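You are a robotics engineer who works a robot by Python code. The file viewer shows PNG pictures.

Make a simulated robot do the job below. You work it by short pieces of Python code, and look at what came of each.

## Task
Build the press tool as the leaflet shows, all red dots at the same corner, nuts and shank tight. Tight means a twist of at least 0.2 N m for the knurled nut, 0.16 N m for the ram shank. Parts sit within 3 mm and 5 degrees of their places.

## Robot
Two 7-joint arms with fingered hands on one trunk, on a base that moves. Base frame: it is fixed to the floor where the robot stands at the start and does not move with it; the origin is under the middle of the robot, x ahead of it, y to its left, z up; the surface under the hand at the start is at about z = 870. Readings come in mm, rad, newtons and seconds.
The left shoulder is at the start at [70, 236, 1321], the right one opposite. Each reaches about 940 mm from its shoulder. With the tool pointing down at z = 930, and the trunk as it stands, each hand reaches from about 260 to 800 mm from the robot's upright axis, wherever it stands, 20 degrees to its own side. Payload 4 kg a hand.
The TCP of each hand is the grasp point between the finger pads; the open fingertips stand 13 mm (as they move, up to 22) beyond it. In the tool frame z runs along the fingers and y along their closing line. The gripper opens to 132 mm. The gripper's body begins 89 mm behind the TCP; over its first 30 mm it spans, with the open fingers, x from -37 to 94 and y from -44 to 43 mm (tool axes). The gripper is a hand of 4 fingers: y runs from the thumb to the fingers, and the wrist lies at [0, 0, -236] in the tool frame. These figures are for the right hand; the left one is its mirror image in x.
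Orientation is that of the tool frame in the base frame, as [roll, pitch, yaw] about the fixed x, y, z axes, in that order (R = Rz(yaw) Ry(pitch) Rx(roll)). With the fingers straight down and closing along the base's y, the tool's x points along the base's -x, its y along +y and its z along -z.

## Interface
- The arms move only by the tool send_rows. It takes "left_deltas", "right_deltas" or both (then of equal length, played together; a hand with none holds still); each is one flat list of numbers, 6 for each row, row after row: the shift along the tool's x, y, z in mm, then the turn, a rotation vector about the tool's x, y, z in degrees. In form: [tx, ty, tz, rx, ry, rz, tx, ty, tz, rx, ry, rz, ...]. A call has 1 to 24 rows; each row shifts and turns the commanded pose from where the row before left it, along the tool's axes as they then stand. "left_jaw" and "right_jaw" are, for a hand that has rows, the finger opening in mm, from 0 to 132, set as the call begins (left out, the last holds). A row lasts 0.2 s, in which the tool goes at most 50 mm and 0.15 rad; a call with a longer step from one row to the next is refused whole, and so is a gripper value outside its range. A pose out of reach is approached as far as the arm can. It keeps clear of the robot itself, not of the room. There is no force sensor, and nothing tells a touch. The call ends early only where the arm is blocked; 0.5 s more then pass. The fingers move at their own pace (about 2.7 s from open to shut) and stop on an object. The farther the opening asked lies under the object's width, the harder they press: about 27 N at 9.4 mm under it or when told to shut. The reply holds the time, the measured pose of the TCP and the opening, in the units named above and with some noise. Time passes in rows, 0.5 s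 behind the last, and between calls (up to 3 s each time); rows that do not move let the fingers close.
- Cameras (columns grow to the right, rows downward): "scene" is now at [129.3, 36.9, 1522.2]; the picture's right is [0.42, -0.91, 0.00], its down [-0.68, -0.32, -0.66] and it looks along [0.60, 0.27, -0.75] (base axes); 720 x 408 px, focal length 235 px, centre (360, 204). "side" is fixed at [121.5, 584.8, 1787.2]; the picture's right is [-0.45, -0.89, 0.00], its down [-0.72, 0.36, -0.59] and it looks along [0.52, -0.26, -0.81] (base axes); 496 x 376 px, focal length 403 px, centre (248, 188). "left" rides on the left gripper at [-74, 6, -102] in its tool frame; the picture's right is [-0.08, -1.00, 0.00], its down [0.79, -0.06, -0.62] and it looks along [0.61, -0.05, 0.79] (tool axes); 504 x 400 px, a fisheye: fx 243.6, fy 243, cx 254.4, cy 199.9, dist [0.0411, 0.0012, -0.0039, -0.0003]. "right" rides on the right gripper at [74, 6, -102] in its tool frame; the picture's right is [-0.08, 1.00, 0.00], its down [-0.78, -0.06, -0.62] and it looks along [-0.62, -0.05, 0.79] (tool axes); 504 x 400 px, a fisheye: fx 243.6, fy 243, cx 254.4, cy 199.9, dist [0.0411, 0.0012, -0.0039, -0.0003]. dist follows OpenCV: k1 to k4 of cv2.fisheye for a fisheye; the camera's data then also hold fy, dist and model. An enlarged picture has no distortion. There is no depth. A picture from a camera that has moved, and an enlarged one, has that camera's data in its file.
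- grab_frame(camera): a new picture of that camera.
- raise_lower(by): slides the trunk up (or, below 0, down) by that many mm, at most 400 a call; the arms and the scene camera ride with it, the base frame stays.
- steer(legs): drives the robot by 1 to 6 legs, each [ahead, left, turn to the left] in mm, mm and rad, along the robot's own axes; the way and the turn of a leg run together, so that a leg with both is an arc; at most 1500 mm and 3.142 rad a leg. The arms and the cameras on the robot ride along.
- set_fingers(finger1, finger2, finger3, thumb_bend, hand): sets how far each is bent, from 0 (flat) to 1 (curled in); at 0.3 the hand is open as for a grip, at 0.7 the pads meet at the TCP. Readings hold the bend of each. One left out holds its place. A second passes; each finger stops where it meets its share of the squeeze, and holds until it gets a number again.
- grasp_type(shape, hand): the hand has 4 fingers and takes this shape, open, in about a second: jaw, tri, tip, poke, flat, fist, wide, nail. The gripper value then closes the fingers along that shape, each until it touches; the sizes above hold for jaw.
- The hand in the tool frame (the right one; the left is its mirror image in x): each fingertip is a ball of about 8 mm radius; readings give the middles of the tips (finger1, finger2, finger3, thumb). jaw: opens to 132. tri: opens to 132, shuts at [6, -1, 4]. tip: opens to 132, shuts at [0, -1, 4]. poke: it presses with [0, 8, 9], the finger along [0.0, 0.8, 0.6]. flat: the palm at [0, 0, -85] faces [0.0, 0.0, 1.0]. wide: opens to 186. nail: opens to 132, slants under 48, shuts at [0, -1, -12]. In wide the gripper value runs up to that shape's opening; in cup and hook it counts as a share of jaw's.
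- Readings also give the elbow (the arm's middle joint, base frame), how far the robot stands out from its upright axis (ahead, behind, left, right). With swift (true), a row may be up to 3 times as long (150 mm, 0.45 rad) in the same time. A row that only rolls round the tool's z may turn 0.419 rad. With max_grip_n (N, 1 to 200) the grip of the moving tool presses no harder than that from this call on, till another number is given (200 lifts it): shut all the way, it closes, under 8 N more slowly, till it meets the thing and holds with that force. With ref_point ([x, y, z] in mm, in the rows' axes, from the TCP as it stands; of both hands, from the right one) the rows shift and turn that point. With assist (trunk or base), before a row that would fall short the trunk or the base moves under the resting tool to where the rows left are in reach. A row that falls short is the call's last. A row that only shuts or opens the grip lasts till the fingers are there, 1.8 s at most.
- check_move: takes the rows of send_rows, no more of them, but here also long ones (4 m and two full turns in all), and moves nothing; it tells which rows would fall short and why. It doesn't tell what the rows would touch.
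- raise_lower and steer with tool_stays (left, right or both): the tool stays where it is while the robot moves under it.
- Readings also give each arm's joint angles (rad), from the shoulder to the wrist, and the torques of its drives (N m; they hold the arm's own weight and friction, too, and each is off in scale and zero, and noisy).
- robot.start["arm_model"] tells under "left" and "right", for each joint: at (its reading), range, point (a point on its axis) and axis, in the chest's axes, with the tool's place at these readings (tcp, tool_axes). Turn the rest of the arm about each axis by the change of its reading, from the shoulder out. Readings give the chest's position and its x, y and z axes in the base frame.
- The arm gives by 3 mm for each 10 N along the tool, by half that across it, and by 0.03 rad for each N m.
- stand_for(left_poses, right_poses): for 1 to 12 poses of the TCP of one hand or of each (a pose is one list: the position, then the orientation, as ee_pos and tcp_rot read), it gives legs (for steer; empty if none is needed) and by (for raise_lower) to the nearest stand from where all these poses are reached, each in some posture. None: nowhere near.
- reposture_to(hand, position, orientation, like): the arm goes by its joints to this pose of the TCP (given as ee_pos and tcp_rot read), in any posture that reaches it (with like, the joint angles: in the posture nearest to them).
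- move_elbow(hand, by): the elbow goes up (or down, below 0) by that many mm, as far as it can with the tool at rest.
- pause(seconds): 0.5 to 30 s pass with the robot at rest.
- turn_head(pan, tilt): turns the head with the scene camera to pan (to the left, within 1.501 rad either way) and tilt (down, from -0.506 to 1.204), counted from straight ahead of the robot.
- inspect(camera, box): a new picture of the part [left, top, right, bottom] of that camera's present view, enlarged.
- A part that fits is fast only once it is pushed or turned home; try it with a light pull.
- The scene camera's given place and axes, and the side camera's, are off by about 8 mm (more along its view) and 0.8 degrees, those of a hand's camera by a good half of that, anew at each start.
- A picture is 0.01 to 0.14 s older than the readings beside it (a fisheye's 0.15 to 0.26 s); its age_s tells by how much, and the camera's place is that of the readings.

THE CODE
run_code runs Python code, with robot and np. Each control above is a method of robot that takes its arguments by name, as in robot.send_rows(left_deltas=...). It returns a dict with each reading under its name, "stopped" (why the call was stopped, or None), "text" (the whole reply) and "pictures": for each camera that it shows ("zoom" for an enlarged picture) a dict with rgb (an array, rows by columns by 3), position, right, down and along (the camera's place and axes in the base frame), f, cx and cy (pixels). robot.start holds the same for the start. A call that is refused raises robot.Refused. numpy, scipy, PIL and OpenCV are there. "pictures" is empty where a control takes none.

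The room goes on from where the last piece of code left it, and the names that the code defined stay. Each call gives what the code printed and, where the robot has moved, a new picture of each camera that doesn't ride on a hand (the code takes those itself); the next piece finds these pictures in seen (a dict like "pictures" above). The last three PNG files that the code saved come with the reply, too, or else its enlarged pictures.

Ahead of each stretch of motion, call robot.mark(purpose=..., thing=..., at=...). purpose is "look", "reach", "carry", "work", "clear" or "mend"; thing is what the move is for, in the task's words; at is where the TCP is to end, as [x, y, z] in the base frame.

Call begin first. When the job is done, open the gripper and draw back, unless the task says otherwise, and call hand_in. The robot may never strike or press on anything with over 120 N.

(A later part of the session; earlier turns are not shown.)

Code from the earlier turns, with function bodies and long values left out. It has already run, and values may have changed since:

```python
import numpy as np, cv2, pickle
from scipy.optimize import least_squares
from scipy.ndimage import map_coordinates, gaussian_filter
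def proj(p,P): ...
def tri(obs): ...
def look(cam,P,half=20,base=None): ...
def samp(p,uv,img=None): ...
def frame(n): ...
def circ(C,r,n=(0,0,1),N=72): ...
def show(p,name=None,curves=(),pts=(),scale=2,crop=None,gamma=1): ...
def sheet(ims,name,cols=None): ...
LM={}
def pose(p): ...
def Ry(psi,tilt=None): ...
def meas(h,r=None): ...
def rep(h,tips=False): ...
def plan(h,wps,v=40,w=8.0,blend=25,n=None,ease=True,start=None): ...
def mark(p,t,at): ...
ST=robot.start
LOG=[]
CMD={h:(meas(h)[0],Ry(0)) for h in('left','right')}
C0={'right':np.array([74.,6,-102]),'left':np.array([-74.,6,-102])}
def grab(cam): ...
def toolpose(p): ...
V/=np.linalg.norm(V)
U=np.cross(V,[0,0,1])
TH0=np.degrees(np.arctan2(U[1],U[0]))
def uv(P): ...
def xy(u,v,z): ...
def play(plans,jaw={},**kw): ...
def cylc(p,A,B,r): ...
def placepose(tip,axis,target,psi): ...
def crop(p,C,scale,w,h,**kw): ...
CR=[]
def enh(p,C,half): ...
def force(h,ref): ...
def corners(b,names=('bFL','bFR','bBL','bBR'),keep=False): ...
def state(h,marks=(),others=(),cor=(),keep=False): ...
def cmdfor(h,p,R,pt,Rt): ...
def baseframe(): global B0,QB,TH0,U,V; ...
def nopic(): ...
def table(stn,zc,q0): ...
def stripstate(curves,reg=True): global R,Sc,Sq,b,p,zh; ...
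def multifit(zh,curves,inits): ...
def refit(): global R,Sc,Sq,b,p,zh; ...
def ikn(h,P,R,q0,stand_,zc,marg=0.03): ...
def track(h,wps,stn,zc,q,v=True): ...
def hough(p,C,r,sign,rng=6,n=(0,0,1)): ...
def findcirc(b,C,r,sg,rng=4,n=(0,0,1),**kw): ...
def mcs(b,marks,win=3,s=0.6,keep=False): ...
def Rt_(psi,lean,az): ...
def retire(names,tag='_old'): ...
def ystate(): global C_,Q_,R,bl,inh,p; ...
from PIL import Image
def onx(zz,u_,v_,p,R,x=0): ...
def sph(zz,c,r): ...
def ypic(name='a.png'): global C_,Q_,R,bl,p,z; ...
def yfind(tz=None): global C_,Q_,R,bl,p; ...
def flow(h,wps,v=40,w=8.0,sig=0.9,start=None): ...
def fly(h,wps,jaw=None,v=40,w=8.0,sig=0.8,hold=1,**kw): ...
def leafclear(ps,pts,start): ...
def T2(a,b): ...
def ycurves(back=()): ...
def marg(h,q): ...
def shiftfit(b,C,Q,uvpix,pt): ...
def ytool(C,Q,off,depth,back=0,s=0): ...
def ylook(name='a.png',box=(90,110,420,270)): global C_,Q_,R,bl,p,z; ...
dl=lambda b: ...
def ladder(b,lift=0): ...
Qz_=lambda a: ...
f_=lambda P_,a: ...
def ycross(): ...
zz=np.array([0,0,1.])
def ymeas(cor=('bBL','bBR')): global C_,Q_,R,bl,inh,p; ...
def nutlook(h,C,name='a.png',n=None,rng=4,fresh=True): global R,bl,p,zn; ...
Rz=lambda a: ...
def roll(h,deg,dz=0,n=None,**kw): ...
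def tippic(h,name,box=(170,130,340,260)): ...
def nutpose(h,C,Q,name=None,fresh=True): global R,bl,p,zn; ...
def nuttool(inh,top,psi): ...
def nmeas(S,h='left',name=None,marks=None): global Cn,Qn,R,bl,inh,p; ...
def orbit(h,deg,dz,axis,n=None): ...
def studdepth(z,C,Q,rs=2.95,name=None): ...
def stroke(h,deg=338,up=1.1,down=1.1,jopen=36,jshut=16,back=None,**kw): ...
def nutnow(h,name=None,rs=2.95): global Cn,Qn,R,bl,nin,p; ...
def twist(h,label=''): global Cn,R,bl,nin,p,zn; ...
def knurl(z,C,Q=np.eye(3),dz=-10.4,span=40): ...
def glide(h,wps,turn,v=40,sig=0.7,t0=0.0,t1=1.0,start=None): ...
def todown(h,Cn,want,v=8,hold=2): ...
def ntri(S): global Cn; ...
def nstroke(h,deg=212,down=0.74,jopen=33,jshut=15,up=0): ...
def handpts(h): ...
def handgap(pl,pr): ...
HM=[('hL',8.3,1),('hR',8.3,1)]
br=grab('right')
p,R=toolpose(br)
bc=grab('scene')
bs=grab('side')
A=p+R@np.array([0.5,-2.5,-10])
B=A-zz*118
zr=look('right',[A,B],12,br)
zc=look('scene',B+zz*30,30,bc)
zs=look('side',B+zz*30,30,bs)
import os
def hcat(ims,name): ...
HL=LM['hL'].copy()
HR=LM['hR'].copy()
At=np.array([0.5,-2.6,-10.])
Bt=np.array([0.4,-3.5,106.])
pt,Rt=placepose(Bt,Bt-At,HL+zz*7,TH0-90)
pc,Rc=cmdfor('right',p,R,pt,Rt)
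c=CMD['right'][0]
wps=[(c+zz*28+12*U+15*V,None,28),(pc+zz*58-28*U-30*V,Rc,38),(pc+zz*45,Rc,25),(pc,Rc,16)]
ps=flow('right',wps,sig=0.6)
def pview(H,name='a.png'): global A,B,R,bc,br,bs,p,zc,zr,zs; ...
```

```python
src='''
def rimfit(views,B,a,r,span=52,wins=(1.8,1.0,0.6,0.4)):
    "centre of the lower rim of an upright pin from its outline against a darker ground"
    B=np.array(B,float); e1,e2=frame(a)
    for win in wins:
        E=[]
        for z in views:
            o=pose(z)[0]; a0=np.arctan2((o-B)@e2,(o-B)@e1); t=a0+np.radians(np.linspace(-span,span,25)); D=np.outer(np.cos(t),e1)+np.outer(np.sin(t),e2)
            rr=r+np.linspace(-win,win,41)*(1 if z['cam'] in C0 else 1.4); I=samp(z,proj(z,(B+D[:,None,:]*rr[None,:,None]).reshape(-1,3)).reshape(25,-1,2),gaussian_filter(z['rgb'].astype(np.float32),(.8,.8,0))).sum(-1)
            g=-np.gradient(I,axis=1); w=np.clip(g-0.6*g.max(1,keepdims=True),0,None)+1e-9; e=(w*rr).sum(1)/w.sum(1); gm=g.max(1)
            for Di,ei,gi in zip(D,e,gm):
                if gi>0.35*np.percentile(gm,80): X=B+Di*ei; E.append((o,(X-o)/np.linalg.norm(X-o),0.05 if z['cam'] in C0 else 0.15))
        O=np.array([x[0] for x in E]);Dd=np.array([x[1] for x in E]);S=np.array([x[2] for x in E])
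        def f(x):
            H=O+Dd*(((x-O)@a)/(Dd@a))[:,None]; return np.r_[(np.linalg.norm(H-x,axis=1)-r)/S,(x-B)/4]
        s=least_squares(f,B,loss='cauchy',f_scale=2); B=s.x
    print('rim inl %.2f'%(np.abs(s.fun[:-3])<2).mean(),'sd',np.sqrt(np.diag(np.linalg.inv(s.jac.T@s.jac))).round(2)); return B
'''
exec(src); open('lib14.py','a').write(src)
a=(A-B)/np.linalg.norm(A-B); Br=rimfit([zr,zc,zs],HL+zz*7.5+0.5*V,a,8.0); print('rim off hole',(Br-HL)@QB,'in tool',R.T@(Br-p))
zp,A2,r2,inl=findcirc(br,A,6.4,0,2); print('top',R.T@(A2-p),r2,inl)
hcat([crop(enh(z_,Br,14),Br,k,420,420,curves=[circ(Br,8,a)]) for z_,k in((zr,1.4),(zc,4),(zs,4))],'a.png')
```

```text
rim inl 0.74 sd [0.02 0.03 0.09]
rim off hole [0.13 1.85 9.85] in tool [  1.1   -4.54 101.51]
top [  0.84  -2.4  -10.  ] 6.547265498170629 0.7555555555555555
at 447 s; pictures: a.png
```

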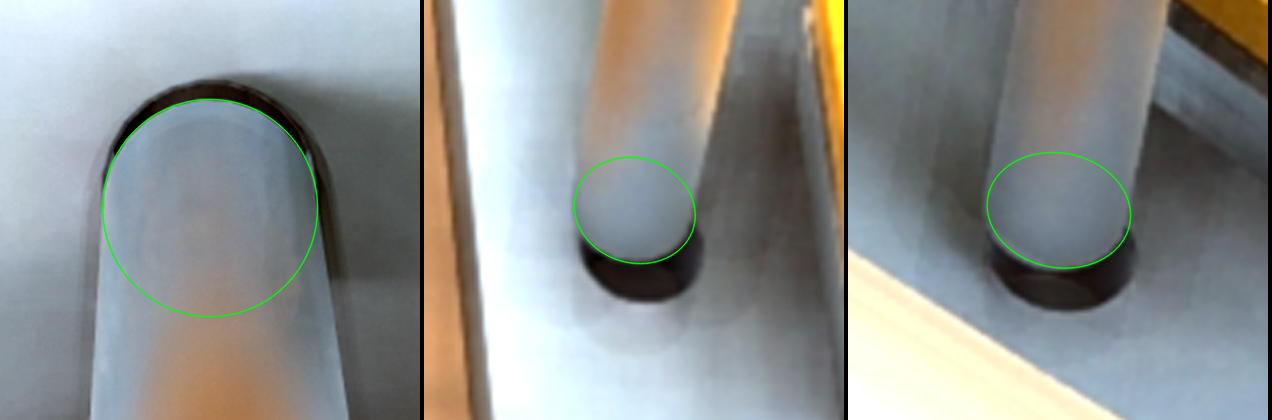

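```python
At=R.T@(A2-p); Bt=R.T@(Br-p)
def pmeas(H,rr=8.0,marks=HM,top=6.5,name=None):
    global br,p,R,A,B,zr,zc,zs,bc,bs,At,Bt
    br,p,R=state('right',marks,others=[('scene',HM)],cor=('bFL','bBL','bFR','bBR')); bc=grab('scene'); bs=grab('side')
    A=p+R@At; B=p+R@Bt; a=(A-B)/np.linalg.norm(A-B)
    zr=look('right',B,14,br); zc=look('scene',B+zz*10,20,bc); zs=look('side',B+zz*10,20,bs)
    B=rimfit([zr,zc,zs],B,a,rr); Bt=R.T@(B-p); print('rim off hole',(B-H)@QB,'in tool',Bt,'lean',np.degrees((A-B)@QB/np.linalg.norm(A-B))[:2])
    hcat([crop(enh(z_,B,14),B,k,380,380,curves=[circ(B,rr,a)]) for z_,k in((zr,1.3),(zc,4),(zs,4))],name or 'a.png')
pc,Rc=cmdfor('right',p,R,*placepose(Bt,Bt-At,HL+zz*4.5,TH0-90))
c=CMD['right'][0]; play({'right':[(pc+zz*3,Rc)]+[(pc,Rc)]*4}); pmeas(HL)
```

```text
right ~hL(-0.4,-0.8) ~hR(2.8,-3.1)
right bFL(-0.9,-0.3) bBL(-0.2,-0.1) bFR(-0.6,-1.0) ~bBR(-0.6,-0.3)
scene ~hL(0.5,-0.0) hR(-0.0,-0.0)
true [ 625.71  158.57 1013.21] uv [   2.37   77.14 1013.21] true-read [ 0.51  0.07 -0.79] rot [-0.01  0.11  0.18] cam [ 63.52   1.46 -87.7 ]
rim inl 1.00 sd [0.02 0.02 0.06]
rim off hole [-0.61 -0.11  5.08] in tool [  1.24  -4.67 101.79] lean [0.21 0.  ]
at 448 s; pictures: scene, side, a.png
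```

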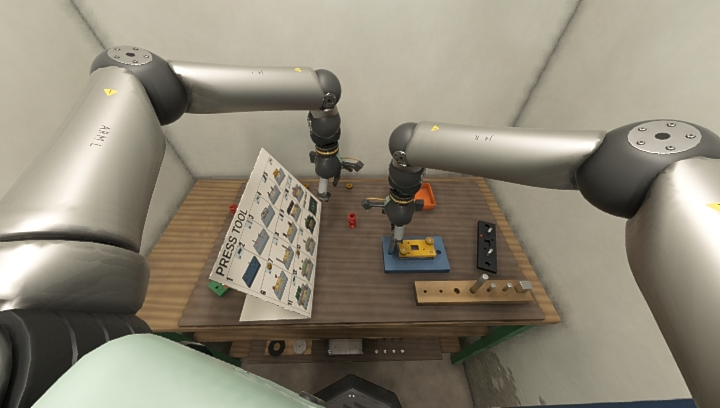

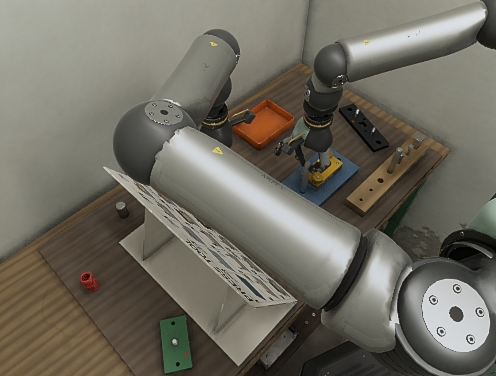

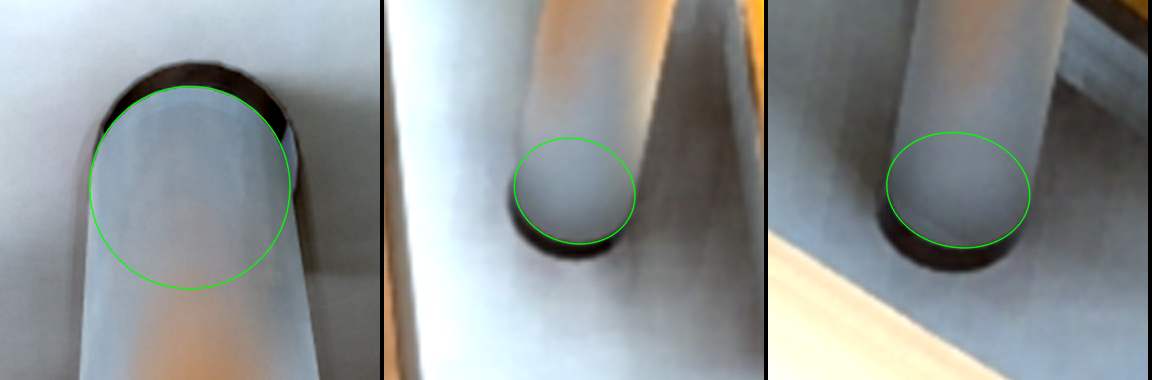

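```python
c,Rc=CMD['right']; t=c+0.6*U+0.1*V; ref=LOG[-1]
play({'right':[(t-zz*k,Rc) for k in (0.8,2.5,4.5,7,10,10)]}); rep('right'); f=force('right',ref); print(f)
dz=meas('right')[0][2]-ref['right_ee_pos'][2]; print('went',dz)
if f[2]>-8 and dz<-7.5:
    play({'right':[(t-zz*k,Rc) for k in (13,16,18.5,20.5,21.5,21.5)]}); rep('right'); print(force('right',ref),'went',meas('right')[0][2]-ref['right_ee_pos'][2])
br,p,R=state('right',HM,others=[('scene',HM)],cor=('bFL','bBL','bFR','bBR'))
zp,A2,r2,inl=findcirc(br,p+R@At,6.5,0,3); print('top in tool',R.T@(A2-p),r2,inl,'uv',uv(A2))
zc=look('scene',HL+zz*45,60); show(zc,'a.png',scale=1.5,crop=(250,0,850,612))
```

```text
right t 450.0 pos [ 625.7  158.6 1002.5] yaw -71.88 tilt [ 0.11 -1.08] | meas-cmd [ 1.52  0.06 -1.93] [-0.29  0.02 -0.03] | w 11.8 q [ 1.72 -0.08 -2.    1.29 -1.18  0.24  2.6 ]
[-0.22  0.25 -0.99]
went -11.5
right t 451.3 pos [626.3 160.1 993.1] yaw -71.93 tilt [ 0.   -1.12] | meas-cmd [2.12 1.56 0.17] [-0.4  -0.02 -0.09] | w 12.0 q [ 1.71 -0.08 -2.    1.28 -1.18  0.23  2.59]
[-0.37  0.64 -7.33] went -20.899999999999977
right ~hL(0.1,1.4) ~hR(0.9,0.9)
right bFL(0.3,1.5) bBL(-0.1,1.2) bFR(-0.2,3.0) ~bBR(-1.2,2.8)
scene ~hL(0.5,-0.0) hR(-0.0,0.0)
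true [626.22 159.13 993.88] uv [  3.03  77.52 993.88] true-read [-0.08 -0.97  0.78] rot [0.12 0.04 0.22] cam [ 63.51   1.46 -87.72]
top in tool [ 0.47 -2.16 -9.99] 6.602012346393729 0.7333333333333333 uv [   0.68   78.02 1003.82]
at 451 s; pictures: scene, side, a.png
```

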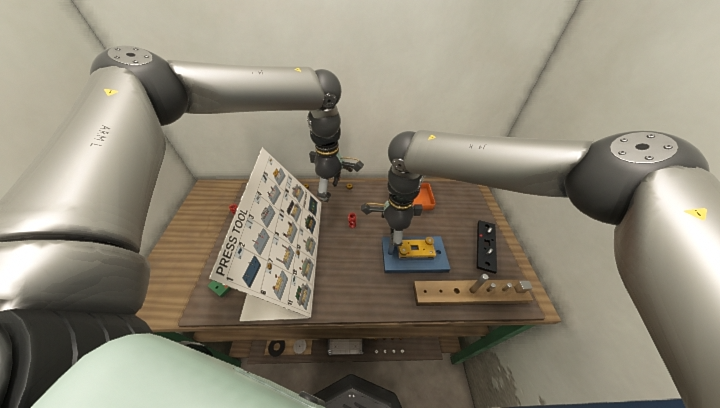

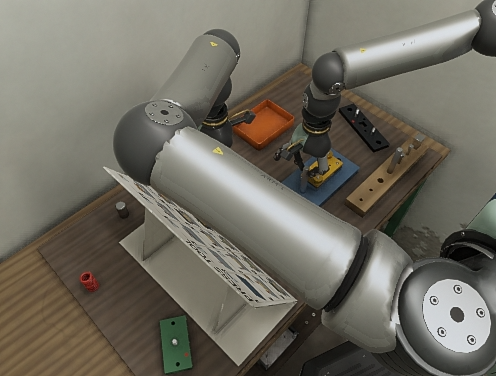

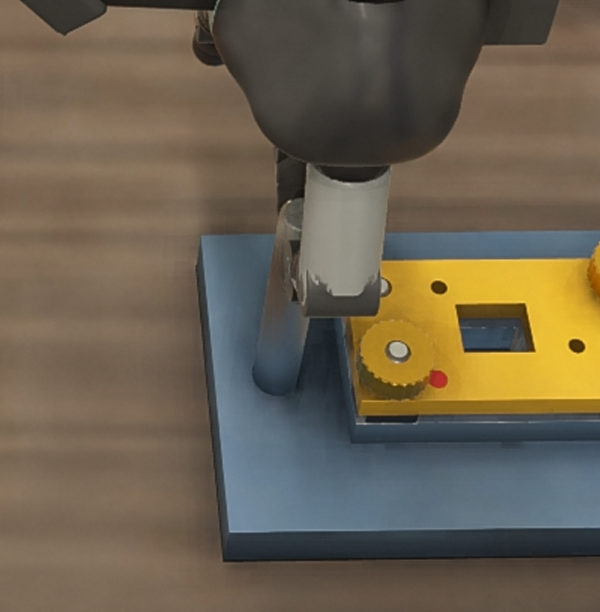

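```python
mark('work','pillar',xy(0,78.1,993))
c,Rc=CMD['right']
play({'right':[(c-zz*k,Rc) for k in (1.5,3,3)]}); rep('right'); print(force('right',ref))
br,p,R=state('right',[],cor=('bFL','bBL','bFR')); zp,A2,r2,inl=findcirc(br,p+R@At,6.5,0,3); print('top in tool',R.T@(A2-p),r2,inl,'uv',uv(A2))
mark('clear','pillar',xy(0,78,1036))
play({'right':[(c+zz*1.5,Rc)]*3+[(c+zz*k,Rc) for k in (8,22)]},{'right':34},max_grip_n=200)
mark('reach','pillar',np.r_[LM['p2'][:2],994])
off=np.array([1.5,0,0]); c=CMD['right'][0]
ps=flow('right',[(c+zz*28-8*V-4*U,None,25),(np.r_[LM['p2'][:2],1045]-off+15*V+10*U,TH0-90,40),(np.r_[LM['p2'][:2],1034]-off,TH0-90,20)],sig=0.6)
play({'right':ps+ps[-1:]*2}); rep('right',True); print(uv(ST['right_elbow']))
br,p,R=state('right',[('hR',8.3,1)],others=[('scene',HM[1:])],cor=('bFR','bBR'))
zp,C2,r2,inl=findcirc(br,LM['p2'],6.4,0,3); print(uv(C2),r2,inl,'in tool',R.T@(C2-p))
bc=grab('scene'); bs=grab('side'); o_=[]
for b in (bc,bs):
    z_,X,r2,inl=findcirc(b,HL+zz*97.5,6.4,0,3); o_.append((z_,*proj(z_,X)[0])); print(b['cam'],uv(X),r2,inl)
print('left pillar top',uv(tri(o_)[0]),tri(o_)[1]); nopic()
```

```text
right t 452.0 pos [625.3 158.1 992.6] yaw -71.93 tilt [ 0.04 -1.23] | meas-cmd [ 1.12 -0.44  2.67] [-0.36 -0.13 -0.09] | w 12.2 q [ 1.7  -0.08 -2.    1.27 -1.18  0.23  2.59]
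[  1.26   3.29 -15.99]
right 
right bFL(-1.4,-1.0) bBL(-1.6,-1.4) bFR(-2.0,-0.4)
true [626.69 159.3  993.03] uv [  3.54  77.53 993.03] true-read [1.39 1.2  0.43] rot [0.14 0.04 0.18] cam [ 63.54   1.51 -87.73]
top in tool [-0.07 -1.8  -9.98] 6.67355554488813 0.7555555555555555 uv [   1.53   77.49 1002.98]
right t 456.0 pos [ 570.3  -91.3 1032.7] yaw -71.77 tilt [-0.14  0.05] | meas-cmd [ 2.39 -0.57 -1.3 ] [-0.14  0.05  0.13] | w 35.6 q [ 1.87  0.63 -2.06  1.9  -1.2   0.13  2.44]
  tips [[22.7, 101.0, -9.8], [-0.5, 24.9, 5.0], [-23.3, 102.1, -11.1], [-0.4, -27.1, 2.7]] bend [0.02, 0.6, 0.01, 0.58]
[-341.8  -307.02 1443.3 ]
right hR(0.1,-0.5)
right bFR(0.2,-0.4) bBR(-0.4,-0.3)
scene hR(-0.0,0.1)
true [ 570.09  -90.95 1032.89] uv [-128.01 -142.76 1032.89] true-read [-0.21  0.35  0.19] rot [ 0.14 -0.11  0.1 ] cam [ 63.56   1.5  -87.74]
[-128.35 -141.46 1004.07] 6.519863430786394 0.9 in tool [ 1.31 -0.37 28.82]
scene [   1.08   77.61 1003.77] 6.536805202409277 0.6666666666666666
side [   0.65   76.69 1003.77] 6.593084358703852 0.7888888888888889
left pillar top [  -0.11   77.94 1005.52] [0.0, 0.0]
at 456 s; pictures: scene, side, n.png
```

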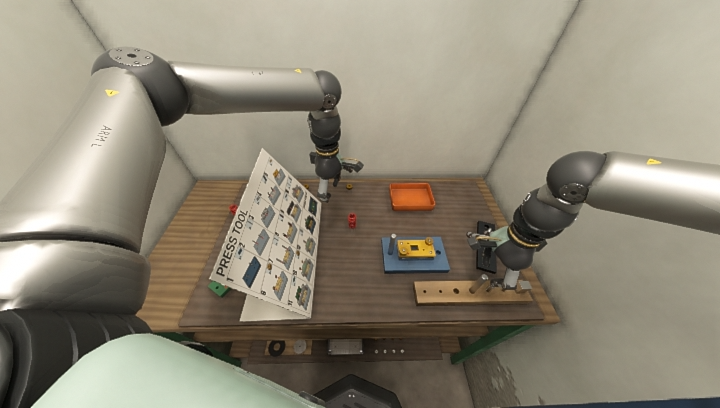

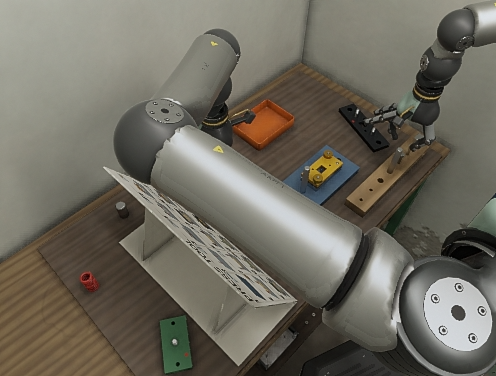

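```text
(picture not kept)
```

```python
todown('right',C2,(-0.6,-0.3,-10),v=12,hold=2)
br=grab('right'); p,R=toolpose(br); zp,C2,r2,inl=findcirc(br,p+R@np.array([-0.2,-0.8,-10]),6.5,0,3); print('in tool',R.T@(C2-p),r2,inl)
c,Rc=CMD['right']; dx=np.clip((R.T@(C2-p))[0]-0.2,-1.5,1.5)*0.7; t=c+Rc[:,0]*dx
play({'right':[(t,Rc)]*10},{'right':0},max_grip_n=15); rep('right',True)
br=grab('right'); p,R=toolpose(br); zp,C2,r2,inl=findcirc(br,p+R@np.array([-0.2,-0.8,-10]),6.5,0,3); A1=R.T@(C2-p); print('in tool',A1,r2,inl)
if 9<ST['right_gripper_width']<15 and abs(A1[0])<2:
    mark('carry','pillar',xy(0,-78.1,995))
    Bt=Bt+(A1-At)*[1,1,0]; At=A1
    pt,Rt=placepose(Bt,Bt-At,HR+zz*9,TH0-90); pc,Rc=cmdfor('right',p,R,pt,Rt); c,R0c=CMD['right']
    ps=plan('right',[(c+zz*30,None,9)],ease=False); ps=[(c+zz*3,R0c)]+ps
    ps+=flow('right',[(c+zz*48+5*U,None,14),(pc+zz*30-25*U-14*V,Rc,32),(pc,Rc,16)],sig=0.5,start=ps[-1]); print(np.array([uv(q+Q@Bt).round() for q,Q in ps]).T)
    play({'right':ps+ps[-1:]*3}); rep('right',True); pmeas(HR)
```

```text
right t 457.5 pos [567.1 -89.6 994.3] yaw -71.77 tilt [-0.14  0.05] | meas-cmd [-0.17 -0.66 -0.88] [-0.14 -0.01  0.13] | w 35.6 q [ 1.79  0.61 -2.08  1.87 -1.16  0.06  2.43]
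in tool [ -1.58   0.55 -10.  ] 6.456461131461998 0.8
right t 460.0 pos [568.9 -90.4 994.3] yaw -71.77 tilt [-0.14  0.05] | meas-cmd [ 1.3  -0.46 -0.88] [-0.14 -0.01  0.13] | w 10.6 q [ 1.79  0.61 -2.08  1.87 -1.15  0.06  2.43]
  tips [[22.6, 80.0, 3.4], [0.2, 12.7, 5.2], [-23.1, 83.9, 1.1], [-0.2, -14.9, 3.4]] bend [0.25, 0.67, 0.2, 0.66]
in tool [ -1.6   -0.82 -10.  ] 6.52538746804494 0.8
[[-133. -133. -133. -133. -133. -133. -129. -113.  -86.  -59.  -33.  -19.  -10.   -2.   -1.]
 [-142. -142. -142. -142. -142. -142. -142. -135. -121. -108.  -95.  -87.  -82.  -78.  -77.]
 [ 896.  901.  908.  916.  923.  925.  935.  942.  943.  945.  945.  937.  926.  918.  916.]]
right t 463.7 pos [ 672.5   13.5 1016.5] yaw -72.33 tilt [-0.01 -1.3 ] | meas-cmd [ 1.65  0.94 -1.48] [-0.22 -0.1  -0.21] | w 10.6 q [ 1.77  0.23 -2.04  1.39 -1.18  0.24  2.38]
  tips [[22.2, 78.3, 4.0], [0.2, 12.7, 5.2], [-23.2, 81.7, 3.0], [-0.2, -14.9, 3.4]] bend [0.26, 0.67, 0.23, 0.66]
right ~hR(1.0,0.2)
right bFR(0.6,0.1) bBR(0.7,0.4)
scene hL(0.3,-0.1) ~hR(-0.1,0.1)
true [ 671.94   13.2  1016.4 ] uv [   1.16  -75.4  1016.4 ] true-read [-0.56 -0.3  -0.1 ] rot [0.05 0.06 0.05] cam [ 63.55   1.48 -87.74]
rim inl 0.94 sd [0.02 0.02 0.07]
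rim off hole [1.69 0.72 6.98] in tool [ -1.36  -1.62 103.14] lean [-0.79  0.22]
at 464 s; pictures: scene, side, a.png
```

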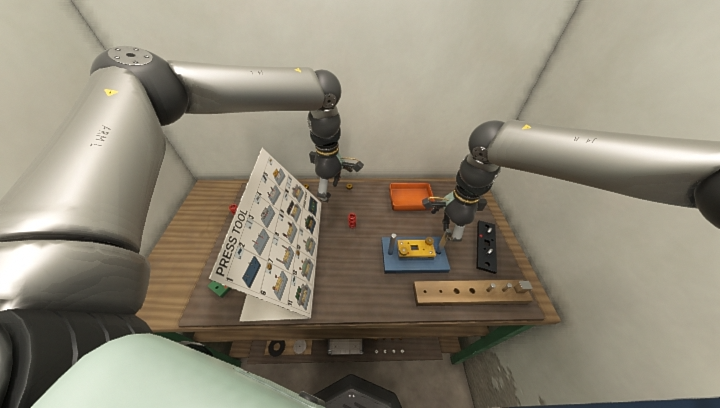

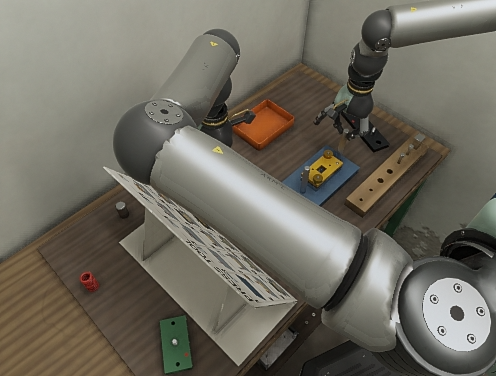

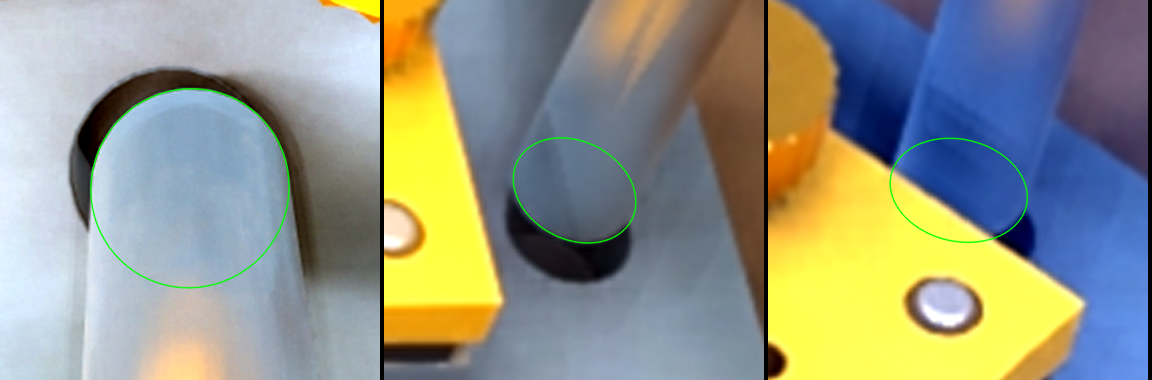

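```python
pc,Rc=cmdfor('right',p,R,*placepose(Bt,Bt-At,HR+zz*4.5,TH0-90))
play({'right':[(pc+zz*1.5,Rc)]+[(pc,Rc)]*4}); pmeas(HR); e=(B-HR)
if np.hypot(*e[:2])<1.1:
    c,Rc=CMD['right']; t=c-e*[1,1,0]; ref=LOG[-1]; h0=e[2]
    play({'right':[(t-zz*k,Rc) for k in (0.8,2.5,4.5,7,10,10)]}); f=force('right',ref); dz=meas('right')[0][2]-ref['right_ee_pos'][2]; print(f,'went',dz)
    if f[2]>-8 and dz<-7.5:
        mark('work','pillar',xy(0,-78.1,993))
        play({'right':[(t-zz*k,Rc) for k in (13,16,h0+13.5,h0+16,h0+18.5,h0+18.5)]}); rep('right'); print(force('right',ref),'went',meas('right')[0][2]-ref['right_ee_pos'][2])
        br,p,R=state('right',[],cor=('bFR','bBR')); zp,A2,r2,inl=findcirc(br,p+R@At,6.5,0,3); print('top in tool',R.T@(A2-p),r2,inl,'uv',uv(A2))
```

```text
right ~hR(0.3,-0.5)
right bFR(-0.0,-0.4) bBR(-0.1,-0.2)
scene ~hL(0.4,-0.1) ~hR(0.0,-0.0)
true [ 672.33   11.23 1014.96] uv [   0.92  -77.39 1014.96] true-read [ 0.03  0.23 -0.04] rot [0.14 0.04 0.08] cam [ 63.56   1.48 -87.74]
rim inl 0.98 sd [0.02 0.02 0.07]
rim off hole [ 0.59 -0.62  6.23] in tool [ -0.86  -1.53 102.46] lean [-0.31 -0.13]
[ 0.1   0.21 -0.62] went -9.200000000000045
right t 467.6 pos [672.2  13.2 994.3] yaw -71.82 tilt [-0.14 -0.87] | meas-cmd [2.02 1.36 3.54] [-0.31 -0.48 -0.08] | w 11.1 q [ 1.74  0.21 -2.08  1.35 -1.14  0.24  2.36]
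[ 0.31 -0.02 -8.3 ] went -20.700000000000045
right 
right bFR(-0.1,1.2) bBR(-0.1,1.1)
true [672.3   12.17 994.32] uv [  1.18 -76.49 994.32] true-read [ 0.1  -1.03  0.02] rot [ 0.11 -0.01  0.05] cam [ 63.53   1.48 -87.74]
top in tool [-2.37 -0.45 -9.99] 6.56810596118779 0.8111111111111111 uv [   0.59  -78.81 1004.31]
at 468 s; pictures: scene, side, a.png
```

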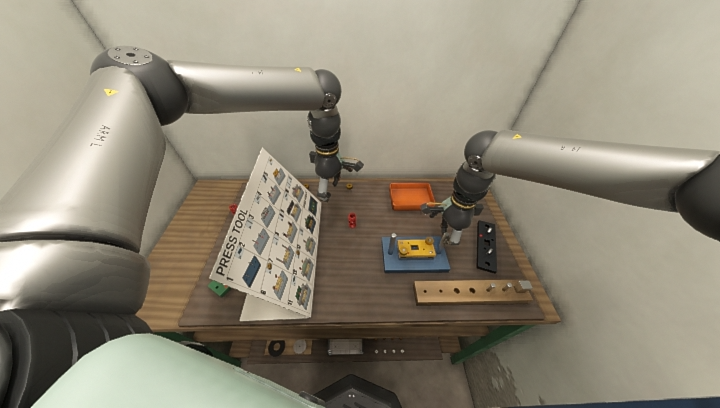

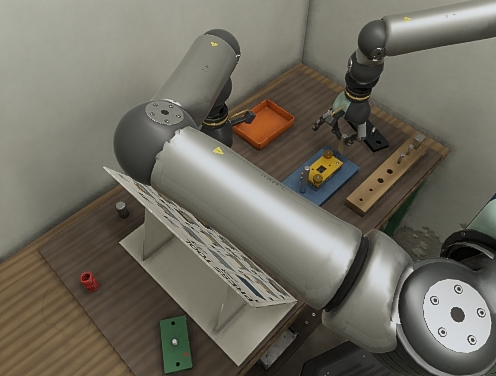

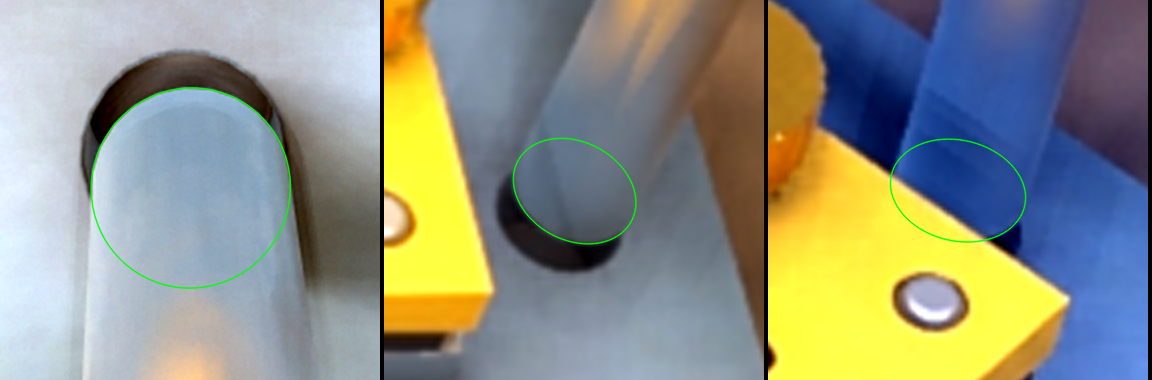

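```python
mark('clear','pillar',xy(-60,-235,1050))
c,Rc=CMD['right']
play({'right':[(c+zz*4,Rc)]*3+[(c+zz*k,Rc) for k in (11,25)]},{'right':40},max_grip_n=200)
SP1=LM['sp1'].copy(); print(uv(SP1),uv(LM['sp2']))
c=CMD['right'][0]
pr=flow('right',[(c+zz*25-8*V,TH0-85,25),(xy(-60,-235,1050),TH0-20)],w=8,sig=0.6)
cl,Rl=CMD['left']; offl=np.array([1.0,0,4.0])
pl=flow('left',[(np.r_[SP1[:2],1000]+offl,None,25),(np.r_[SP1[:2],953]+offl,None,15)],sig=0.6)
print(len(pl),len(pr),min(handgap(pl,pr)),min(handgap([(xy(0,-78,z_),Ry(TH0+250)) for z_ in (945,1000,1060)],pr[-1:])))
mark('reach','spring',np.r_[SP1[:2],921])
play({'left':pl+pl[-1:]*3,'right':pr}); rep('left',True); rep('right'); print(uv(ST['right_elbow']))
bl=grab('left'); p,R=toolpose(bl); zl=look('left',SP1-zz*20,35,bl)
bc=grab('scene'); bs=grab('side'); mcs(bc,[('Ydot',3.48,0)]); corners(bc); o_=[]
for b in (bc,bs):
    z_,X,r2,inl=findcirc(b,HR+zz*99.2,6.45,0,3); o_.append((z_,*proj(z_,X)[0])); print(b['cam'],uv(X),r2,inl)
print('right pillar top',uv(tri(o_)[0]),tri(o_)[1])
zc=look('scene',SP1-zz*25,30,bc)
hcat([show(zl,None,scale=1.5,curves=[circ(SP1,12),circ(SP1,8.5),circ(np.r_[SP1[:2],885],12)]),crop(zc,SP1-zz*25,2,500,756,curves=[circ(SP1,12),circ(np.r_[SP1[:2],885],12)])],'a.png')
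```

```text
[125.43 200.35 944.08] [171.72 625.13 944.08]
9 12 162 -17
left t 472.1 pos [702.9 314.  951.6] yaw -91.59 tilt [ 0.51 -0.11] | meas-cmd [-2.51  0.09 -5.4 ] [0.14 0.04 0.31] | w 36.2 q [ 1.62  0.47 -2.04  1.28 -1.16  0.16  2.43]
  tips [[-22.9, 102.0, -12.4], [0.3, 26.2, -11.0], [22.7, 100.1, -8.4], [0.9, -28.2, -12.6]] bend [0.01, 0.64, 0.03, 0.46]
right t 472.1 pos [ 664.4 -157.  1050.8] yaw -1.87 tilt [-0.26 -0.05] | meas-cmd [1.02 0.51 0.8 ] [-0.26 -0.05  0.04] | w 39.6 q [ 1.92  0.56 -2.19  1.51 -1.16  0.31  0.91]
[-329.81 -291.9  1459.  ]
scene Ydot(0.5,0.1)
scene ~bFL(-0.1,0.3) ~bFR(-0.4,-0.2) ~bBL(-0.1,0.1) ~bBR(0.2,-0.2)
scene [   0.18  -78.08 1005.47] 6.529380639372032 0.7222222222222222
side [   0.15  -78.1  1005.47] 6.634880395972734 0.6444444444444445
right pillar top [   0.12  -78.05 1005.54] [0.01, 0.01]
at 472 s; pictures: scene, side, a.png
```

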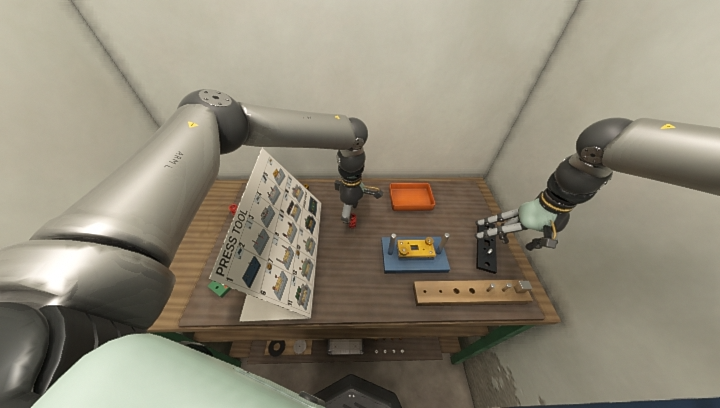

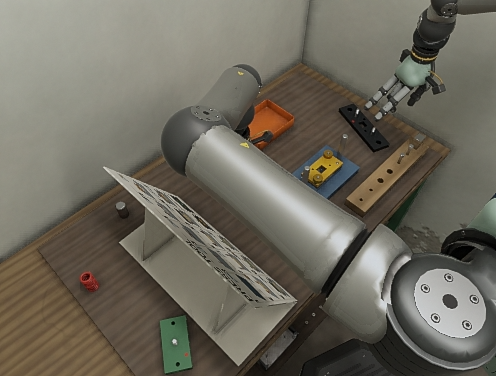

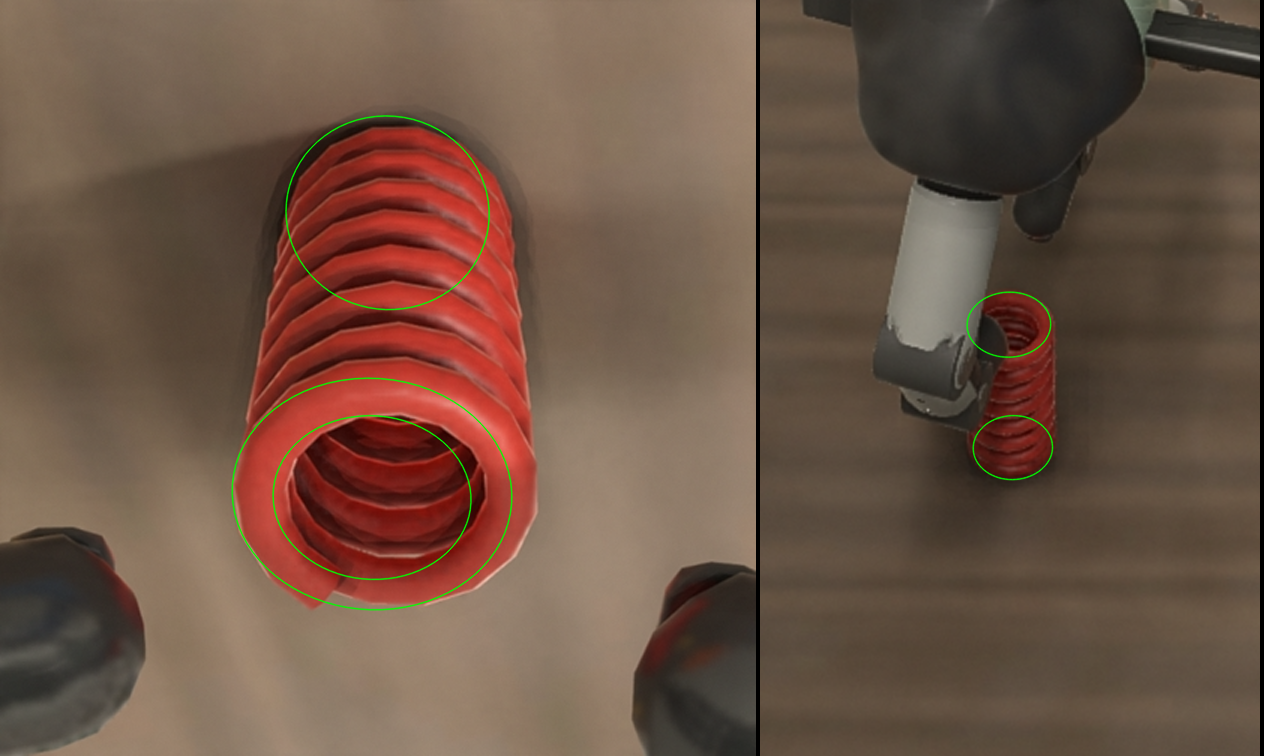

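```python
import inspect as _i, glob
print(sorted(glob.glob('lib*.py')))
names=['grab','zoom','look','show','crop','enh','sheet','hcat','onz','proj','tri','meas','sync','Ry','Rt_','Rz','yaw','plan','flow','fly','glide','roll','orbit','play','go','grip','todown','lower','toolfor','cmdfor','placepose','force','rep','upd','stand','drive','reach','ik','marg','elbow','chk','rows','P6','leafclear','handpts','handgap','mark','nopic']
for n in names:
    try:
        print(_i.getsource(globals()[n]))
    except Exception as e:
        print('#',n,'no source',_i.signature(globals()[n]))
nopic()
```

```text
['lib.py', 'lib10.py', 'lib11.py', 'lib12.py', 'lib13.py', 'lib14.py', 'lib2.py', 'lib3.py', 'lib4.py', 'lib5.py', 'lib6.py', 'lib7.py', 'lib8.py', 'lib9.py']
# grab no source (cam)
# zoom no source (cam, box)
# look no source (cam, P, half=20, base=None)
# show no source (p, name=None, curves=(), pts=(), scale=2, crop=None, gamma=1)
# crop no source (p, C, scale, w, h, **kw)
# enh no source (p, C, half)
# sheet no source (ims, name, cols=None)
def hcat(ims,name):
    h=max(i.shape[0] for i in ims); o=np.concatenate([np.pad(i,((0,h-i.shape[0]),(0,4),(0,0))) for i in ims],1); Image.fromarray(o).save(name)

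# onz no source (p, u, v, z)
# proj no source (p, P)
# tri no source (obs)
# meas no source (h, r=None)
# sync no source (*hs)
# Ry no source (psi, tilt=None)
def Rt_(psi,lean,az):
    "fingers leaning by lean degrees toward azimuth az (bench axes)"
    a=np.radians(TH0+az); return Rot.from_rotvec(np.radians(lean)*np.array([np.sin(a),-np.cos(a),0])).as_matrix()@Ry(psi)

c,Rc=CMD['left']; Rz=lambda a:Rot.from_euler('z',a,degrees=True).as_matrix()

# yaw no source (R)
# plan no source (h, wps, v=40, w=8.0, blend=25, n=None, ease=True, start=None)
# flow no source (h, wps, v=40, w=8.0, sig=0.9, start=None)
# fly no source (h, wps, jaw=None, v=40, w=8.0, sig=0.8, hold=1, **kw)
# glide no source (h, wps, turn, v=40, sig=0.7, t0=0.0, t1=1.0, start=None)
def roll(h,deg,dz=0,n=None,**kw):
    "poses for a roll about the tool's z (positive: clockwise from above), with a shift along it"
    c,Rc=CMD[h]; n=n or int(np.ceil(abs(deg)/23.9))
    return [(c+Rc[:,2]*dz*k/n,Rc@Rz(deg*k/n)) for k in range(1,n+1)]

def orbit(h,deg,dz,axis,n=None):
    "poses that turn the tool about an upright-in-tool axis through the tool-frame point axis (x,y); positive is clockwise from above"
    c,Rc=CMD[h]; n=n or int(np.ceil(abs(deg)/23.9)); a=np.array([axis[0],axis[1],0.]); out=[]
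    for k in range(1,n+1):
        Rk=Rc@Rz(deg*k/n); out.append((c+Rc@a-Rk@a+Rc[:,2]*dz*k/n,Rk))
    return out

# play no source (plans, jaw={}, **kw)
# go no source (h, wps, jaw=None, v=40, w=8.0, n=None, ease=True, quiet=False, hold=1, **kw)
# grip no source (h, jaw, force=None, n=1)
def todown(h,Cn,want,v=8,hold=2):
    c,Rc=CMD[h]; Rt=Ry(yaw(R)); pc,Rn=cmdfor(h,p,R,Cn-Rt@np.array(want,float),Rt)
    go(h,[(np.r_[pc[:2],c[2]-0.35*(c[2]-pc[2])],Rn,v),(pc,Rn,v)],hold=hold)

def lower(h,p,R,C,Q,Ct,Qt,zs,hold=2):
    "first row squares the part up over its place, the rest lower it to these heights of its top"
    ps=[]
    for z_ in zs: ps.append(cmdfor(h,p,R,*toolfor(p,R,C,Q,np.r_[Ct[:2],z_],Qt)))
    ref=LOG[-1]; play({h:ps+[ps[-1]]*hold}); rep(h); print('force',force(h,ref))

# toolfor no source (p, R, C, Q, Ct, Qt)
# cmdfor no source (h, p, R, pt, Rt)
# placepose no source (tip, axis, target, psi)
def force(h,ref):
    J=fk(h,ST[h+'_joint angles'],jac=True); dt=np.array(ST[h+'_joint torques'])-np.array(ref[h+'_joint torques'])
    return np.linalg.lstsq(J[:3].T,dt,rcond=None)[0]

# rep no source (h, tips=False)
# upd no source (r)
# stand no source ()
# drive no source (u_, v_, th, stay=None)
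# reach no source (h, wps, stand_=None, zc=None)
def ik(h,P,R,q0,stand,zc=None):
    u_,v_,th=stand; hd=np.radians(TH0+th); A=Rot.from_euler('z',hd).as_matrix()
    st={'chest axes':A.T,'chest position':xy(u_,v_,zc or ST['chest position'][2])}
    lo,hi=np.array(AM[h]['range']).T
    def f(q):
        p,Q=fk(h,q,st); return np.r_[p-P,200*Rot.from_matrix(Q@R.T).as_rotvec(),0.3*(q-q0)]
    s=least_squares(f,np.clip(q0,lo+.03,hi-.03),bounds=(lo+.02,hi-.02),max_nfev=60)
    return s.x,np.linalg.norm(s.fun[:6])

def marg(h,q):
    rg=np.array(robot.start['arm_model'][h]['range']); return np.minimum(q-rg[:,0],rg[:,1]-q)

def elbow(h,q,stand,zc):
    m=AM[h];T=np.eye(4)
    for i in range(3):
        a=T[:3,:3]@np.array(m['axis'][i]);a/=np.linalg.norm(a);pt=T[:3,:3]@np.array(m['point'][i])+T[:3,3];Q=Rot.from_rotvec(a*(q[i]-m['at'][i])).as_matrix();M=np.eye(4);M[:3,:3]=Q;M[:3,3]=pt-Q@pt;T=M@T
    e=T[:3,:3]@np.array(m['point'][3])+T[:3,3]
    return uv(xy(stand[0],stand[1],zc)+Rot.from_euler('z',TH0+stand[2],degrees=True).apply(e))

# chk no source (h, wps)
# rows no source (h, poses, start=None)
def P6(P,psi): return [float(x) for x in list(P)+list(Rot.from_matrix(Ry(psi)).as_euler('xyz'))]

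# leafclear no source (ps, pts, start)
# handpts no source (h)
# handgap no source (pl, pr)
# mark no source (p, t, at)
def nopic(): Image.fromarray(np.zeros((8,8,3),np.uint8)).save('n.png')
at 472 s; pictures: n.png
```

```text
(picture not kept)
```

```python
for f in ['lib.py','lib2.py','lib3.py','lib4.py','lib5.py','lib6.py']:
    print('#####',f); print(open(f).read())
nopic()
```

```text
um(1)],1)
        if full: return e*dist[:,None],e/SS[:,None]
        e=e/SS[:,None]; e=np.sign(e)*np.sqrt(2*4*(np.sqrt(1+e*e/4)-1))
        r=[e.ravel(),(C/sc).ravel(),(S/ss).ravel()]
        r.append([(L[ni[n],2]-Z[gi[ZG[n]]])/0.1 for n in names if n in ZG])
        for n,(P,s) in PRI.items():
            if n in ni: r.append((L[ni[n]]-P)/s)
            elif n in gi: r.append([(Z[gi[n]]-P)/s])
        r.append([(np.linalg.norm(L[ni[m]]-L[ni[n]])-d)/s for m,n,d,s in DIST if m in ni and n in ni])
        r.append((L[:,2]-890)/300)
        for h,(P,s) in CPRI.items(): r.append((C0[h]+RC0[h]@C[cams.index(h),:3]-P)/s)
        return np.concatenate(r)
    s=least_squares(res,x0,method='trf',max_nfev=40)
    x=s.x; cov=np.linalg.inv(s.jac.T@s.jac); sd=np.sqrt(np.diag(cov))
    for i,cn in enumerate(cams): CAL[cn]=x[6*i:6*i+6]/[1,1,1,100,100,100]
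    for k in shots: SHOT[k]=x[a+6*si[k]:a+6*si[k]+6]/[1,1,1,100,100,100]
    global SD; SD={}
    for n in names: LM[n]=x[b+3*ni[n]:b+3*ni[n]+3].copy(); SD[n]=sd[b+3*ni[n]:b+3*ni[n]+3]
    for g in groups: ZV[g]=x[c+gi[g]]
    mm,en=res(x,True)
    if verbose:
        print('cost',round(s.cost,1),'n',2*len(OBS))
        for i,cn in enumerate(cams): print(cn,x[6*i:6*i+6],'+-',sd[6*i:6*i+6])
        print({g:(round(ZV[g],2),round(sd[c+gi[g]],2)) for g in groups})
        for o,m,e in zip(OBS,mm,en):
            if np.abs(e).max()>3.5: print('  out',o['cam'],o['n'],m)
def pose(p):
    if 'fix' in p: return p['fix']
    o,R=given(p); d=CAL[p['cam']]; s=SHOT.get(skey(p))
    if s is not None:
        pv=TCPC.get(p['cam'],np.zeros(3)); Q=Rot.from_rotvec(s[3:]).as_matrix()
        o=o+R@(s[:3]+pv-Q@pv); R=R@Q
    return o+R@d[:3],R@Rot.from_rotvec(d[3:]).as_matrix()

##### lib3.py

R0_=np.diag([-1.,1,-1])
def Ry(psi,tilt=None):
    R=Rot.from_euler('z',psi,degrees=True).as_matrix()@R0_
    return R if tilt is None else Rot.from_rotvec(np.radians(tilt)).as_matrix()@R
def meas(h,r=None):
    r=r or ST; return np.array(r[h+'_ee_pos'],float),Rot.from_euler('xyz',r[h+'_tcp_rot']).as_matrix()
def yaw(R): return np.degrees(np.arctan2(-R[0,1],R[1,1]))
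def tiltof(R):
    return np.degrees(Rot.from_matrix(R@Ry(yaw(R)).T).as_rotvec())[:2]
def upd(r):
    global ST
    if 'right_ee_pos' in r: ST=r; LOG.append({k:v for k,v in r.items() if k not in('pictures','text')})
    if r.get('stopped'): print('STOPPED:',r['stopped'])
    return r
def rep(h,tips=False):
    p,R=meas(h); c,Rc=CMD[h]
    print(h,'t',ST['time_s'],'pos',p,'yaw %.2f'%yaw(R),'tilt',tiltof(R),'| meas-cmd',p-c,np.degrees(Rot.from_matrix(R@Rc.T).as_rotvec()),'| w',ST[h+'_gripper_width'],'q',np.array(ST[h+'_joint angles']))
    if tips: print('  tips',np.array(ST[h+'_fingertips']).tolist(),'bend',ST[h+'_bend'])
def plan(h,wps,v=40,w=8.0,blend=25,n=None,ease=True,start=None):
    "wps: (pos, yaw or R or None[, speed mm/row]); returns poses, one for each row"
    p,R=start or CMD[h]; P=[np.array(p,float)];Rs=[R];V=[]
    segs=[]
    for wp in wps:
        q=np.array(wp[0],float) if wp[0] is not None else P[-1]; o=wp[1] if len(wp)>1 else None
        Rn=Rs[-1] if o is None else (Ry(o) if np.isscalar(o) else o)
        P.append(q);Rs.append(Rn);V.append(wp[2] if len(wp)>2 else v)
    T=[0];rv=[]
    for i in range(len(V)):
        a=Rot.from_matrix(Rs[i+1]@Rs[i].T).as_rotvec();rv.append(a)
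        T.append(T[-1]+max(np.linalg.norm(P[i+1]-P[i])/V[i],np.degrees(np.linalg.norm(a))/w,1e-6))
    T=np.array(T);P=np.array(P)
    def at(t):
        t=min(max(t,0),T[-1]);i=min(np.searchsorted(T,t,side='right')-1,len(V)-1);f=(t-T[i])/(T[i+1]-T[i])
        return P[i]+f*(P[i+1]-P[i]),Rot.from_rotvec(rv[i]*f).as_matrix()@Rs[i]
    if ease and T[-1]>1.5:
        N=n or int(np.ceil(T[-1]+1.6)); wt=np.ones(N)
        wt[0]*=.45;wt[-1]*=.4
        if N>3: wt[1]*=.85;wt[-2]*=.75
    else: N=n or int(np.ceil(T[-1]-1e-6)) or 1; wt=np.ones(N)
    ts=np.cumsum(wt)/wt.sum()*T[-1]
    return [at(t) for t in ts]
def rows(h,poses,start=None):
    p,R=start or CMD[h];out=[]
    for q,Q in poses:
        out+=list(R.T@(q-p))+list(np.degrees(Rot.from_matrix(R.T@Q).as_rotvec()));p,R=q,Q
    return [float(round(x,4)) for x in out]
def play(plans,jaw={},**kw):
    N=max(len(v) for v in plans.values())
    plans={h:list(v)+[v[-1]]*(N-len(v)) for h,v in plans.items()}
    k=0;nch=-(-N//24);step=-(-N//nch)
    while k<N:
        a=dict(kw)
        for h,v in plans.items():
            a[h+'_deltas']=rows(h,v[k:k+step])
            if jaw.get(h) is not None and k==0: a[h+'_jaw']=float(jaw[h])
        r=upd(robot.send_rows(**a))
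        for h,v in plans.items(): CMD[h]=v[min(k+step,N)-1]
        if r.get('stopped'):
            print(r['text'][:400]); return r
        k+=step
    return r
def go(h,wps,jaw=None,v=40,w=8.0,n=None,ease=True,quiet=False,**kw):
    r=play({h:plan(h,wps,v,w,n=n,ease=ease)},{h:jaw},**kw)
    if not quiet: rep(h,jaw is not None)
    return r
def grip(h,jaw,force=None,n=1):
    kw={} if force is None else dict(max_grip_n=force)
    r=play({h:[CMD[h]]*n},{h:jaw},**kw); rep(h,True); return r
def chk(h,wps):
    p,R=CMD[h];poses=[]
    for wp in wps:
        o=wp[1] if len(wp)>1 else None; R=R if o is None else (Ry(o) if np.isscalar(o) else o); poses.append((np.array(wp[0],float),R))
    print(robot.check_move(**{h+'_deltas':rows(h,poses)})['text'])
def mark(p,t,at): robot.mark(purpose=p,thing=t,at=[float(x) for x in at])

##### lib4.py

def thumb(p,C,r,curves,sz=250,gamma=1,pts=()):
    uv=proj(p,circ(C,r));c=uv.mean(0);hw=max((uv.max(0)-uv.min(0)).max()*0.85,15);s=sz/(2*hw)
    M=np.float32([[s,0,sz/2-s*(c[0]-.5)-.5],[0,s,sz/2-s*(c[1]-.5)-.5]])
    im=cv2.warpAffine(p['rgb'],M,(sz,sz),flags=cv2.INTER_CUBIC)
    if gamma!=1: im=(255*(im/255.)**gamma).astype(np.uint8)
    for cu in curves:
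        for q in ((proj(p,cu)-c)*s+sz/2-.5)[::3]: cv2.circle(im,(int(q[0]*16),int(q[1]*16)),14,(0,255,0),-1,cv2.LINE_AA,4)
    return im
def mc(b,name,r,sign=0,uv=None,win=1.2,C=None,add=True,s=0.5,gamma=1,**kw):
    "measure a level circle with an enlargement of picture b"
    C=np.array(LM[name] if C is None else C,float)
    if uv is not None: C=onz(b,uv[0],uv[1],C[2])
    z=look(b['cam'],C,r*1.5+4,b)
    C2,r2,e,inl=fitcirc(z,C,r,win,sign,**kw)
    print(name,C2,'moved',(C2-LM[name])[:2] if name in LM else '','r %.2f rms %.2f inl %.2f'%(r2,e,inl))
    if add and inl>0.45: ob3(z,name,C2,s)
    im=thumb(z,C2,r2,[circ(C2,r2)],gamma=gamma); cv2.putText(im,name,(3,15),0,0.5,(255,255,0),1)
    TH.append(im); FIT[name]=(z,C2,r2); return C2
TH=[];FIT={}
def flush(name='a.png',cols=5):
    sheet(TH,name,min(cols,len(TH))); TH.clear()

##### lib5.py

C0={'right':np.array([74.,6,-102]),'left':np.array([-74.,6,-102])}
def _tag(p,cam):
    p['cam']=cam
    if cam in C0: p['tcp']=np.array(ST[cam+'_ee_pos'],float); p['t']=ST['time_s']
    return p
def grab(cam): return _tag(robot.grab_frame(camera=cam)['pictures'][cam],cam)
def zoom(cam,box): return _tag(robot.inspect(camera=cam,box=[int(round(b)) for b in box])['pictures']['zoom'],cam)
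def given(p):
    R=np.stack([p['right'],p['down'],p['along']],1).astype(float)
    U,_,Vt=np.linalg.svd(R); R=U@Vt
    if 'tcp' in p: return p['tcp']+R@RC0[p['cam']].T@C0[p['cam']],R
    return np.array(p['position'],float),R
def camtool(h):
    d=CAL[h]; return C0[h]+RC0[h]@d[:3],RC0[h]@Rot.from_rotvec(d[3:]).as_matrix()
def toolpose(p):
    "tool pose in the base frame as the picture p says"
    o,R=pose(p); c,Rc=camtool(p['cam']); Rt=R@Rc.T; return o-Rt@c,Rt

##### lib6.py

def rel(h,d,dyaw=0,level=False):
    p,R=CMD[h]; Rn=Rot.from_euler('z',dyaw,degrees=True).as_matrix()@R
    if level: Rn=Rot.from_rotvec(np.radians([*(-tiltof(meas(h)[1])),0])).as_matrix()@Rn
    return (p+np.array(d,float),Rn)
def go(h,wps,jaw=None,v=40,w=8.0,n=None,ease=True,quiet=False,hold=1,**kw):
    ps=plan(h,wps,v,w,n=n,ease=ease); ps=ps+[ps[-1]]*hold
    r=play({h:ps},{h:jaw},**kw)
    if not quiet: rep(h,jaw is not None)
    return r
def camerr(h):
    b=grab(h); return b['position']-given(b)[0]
at 472 s; pictures: n.png
```

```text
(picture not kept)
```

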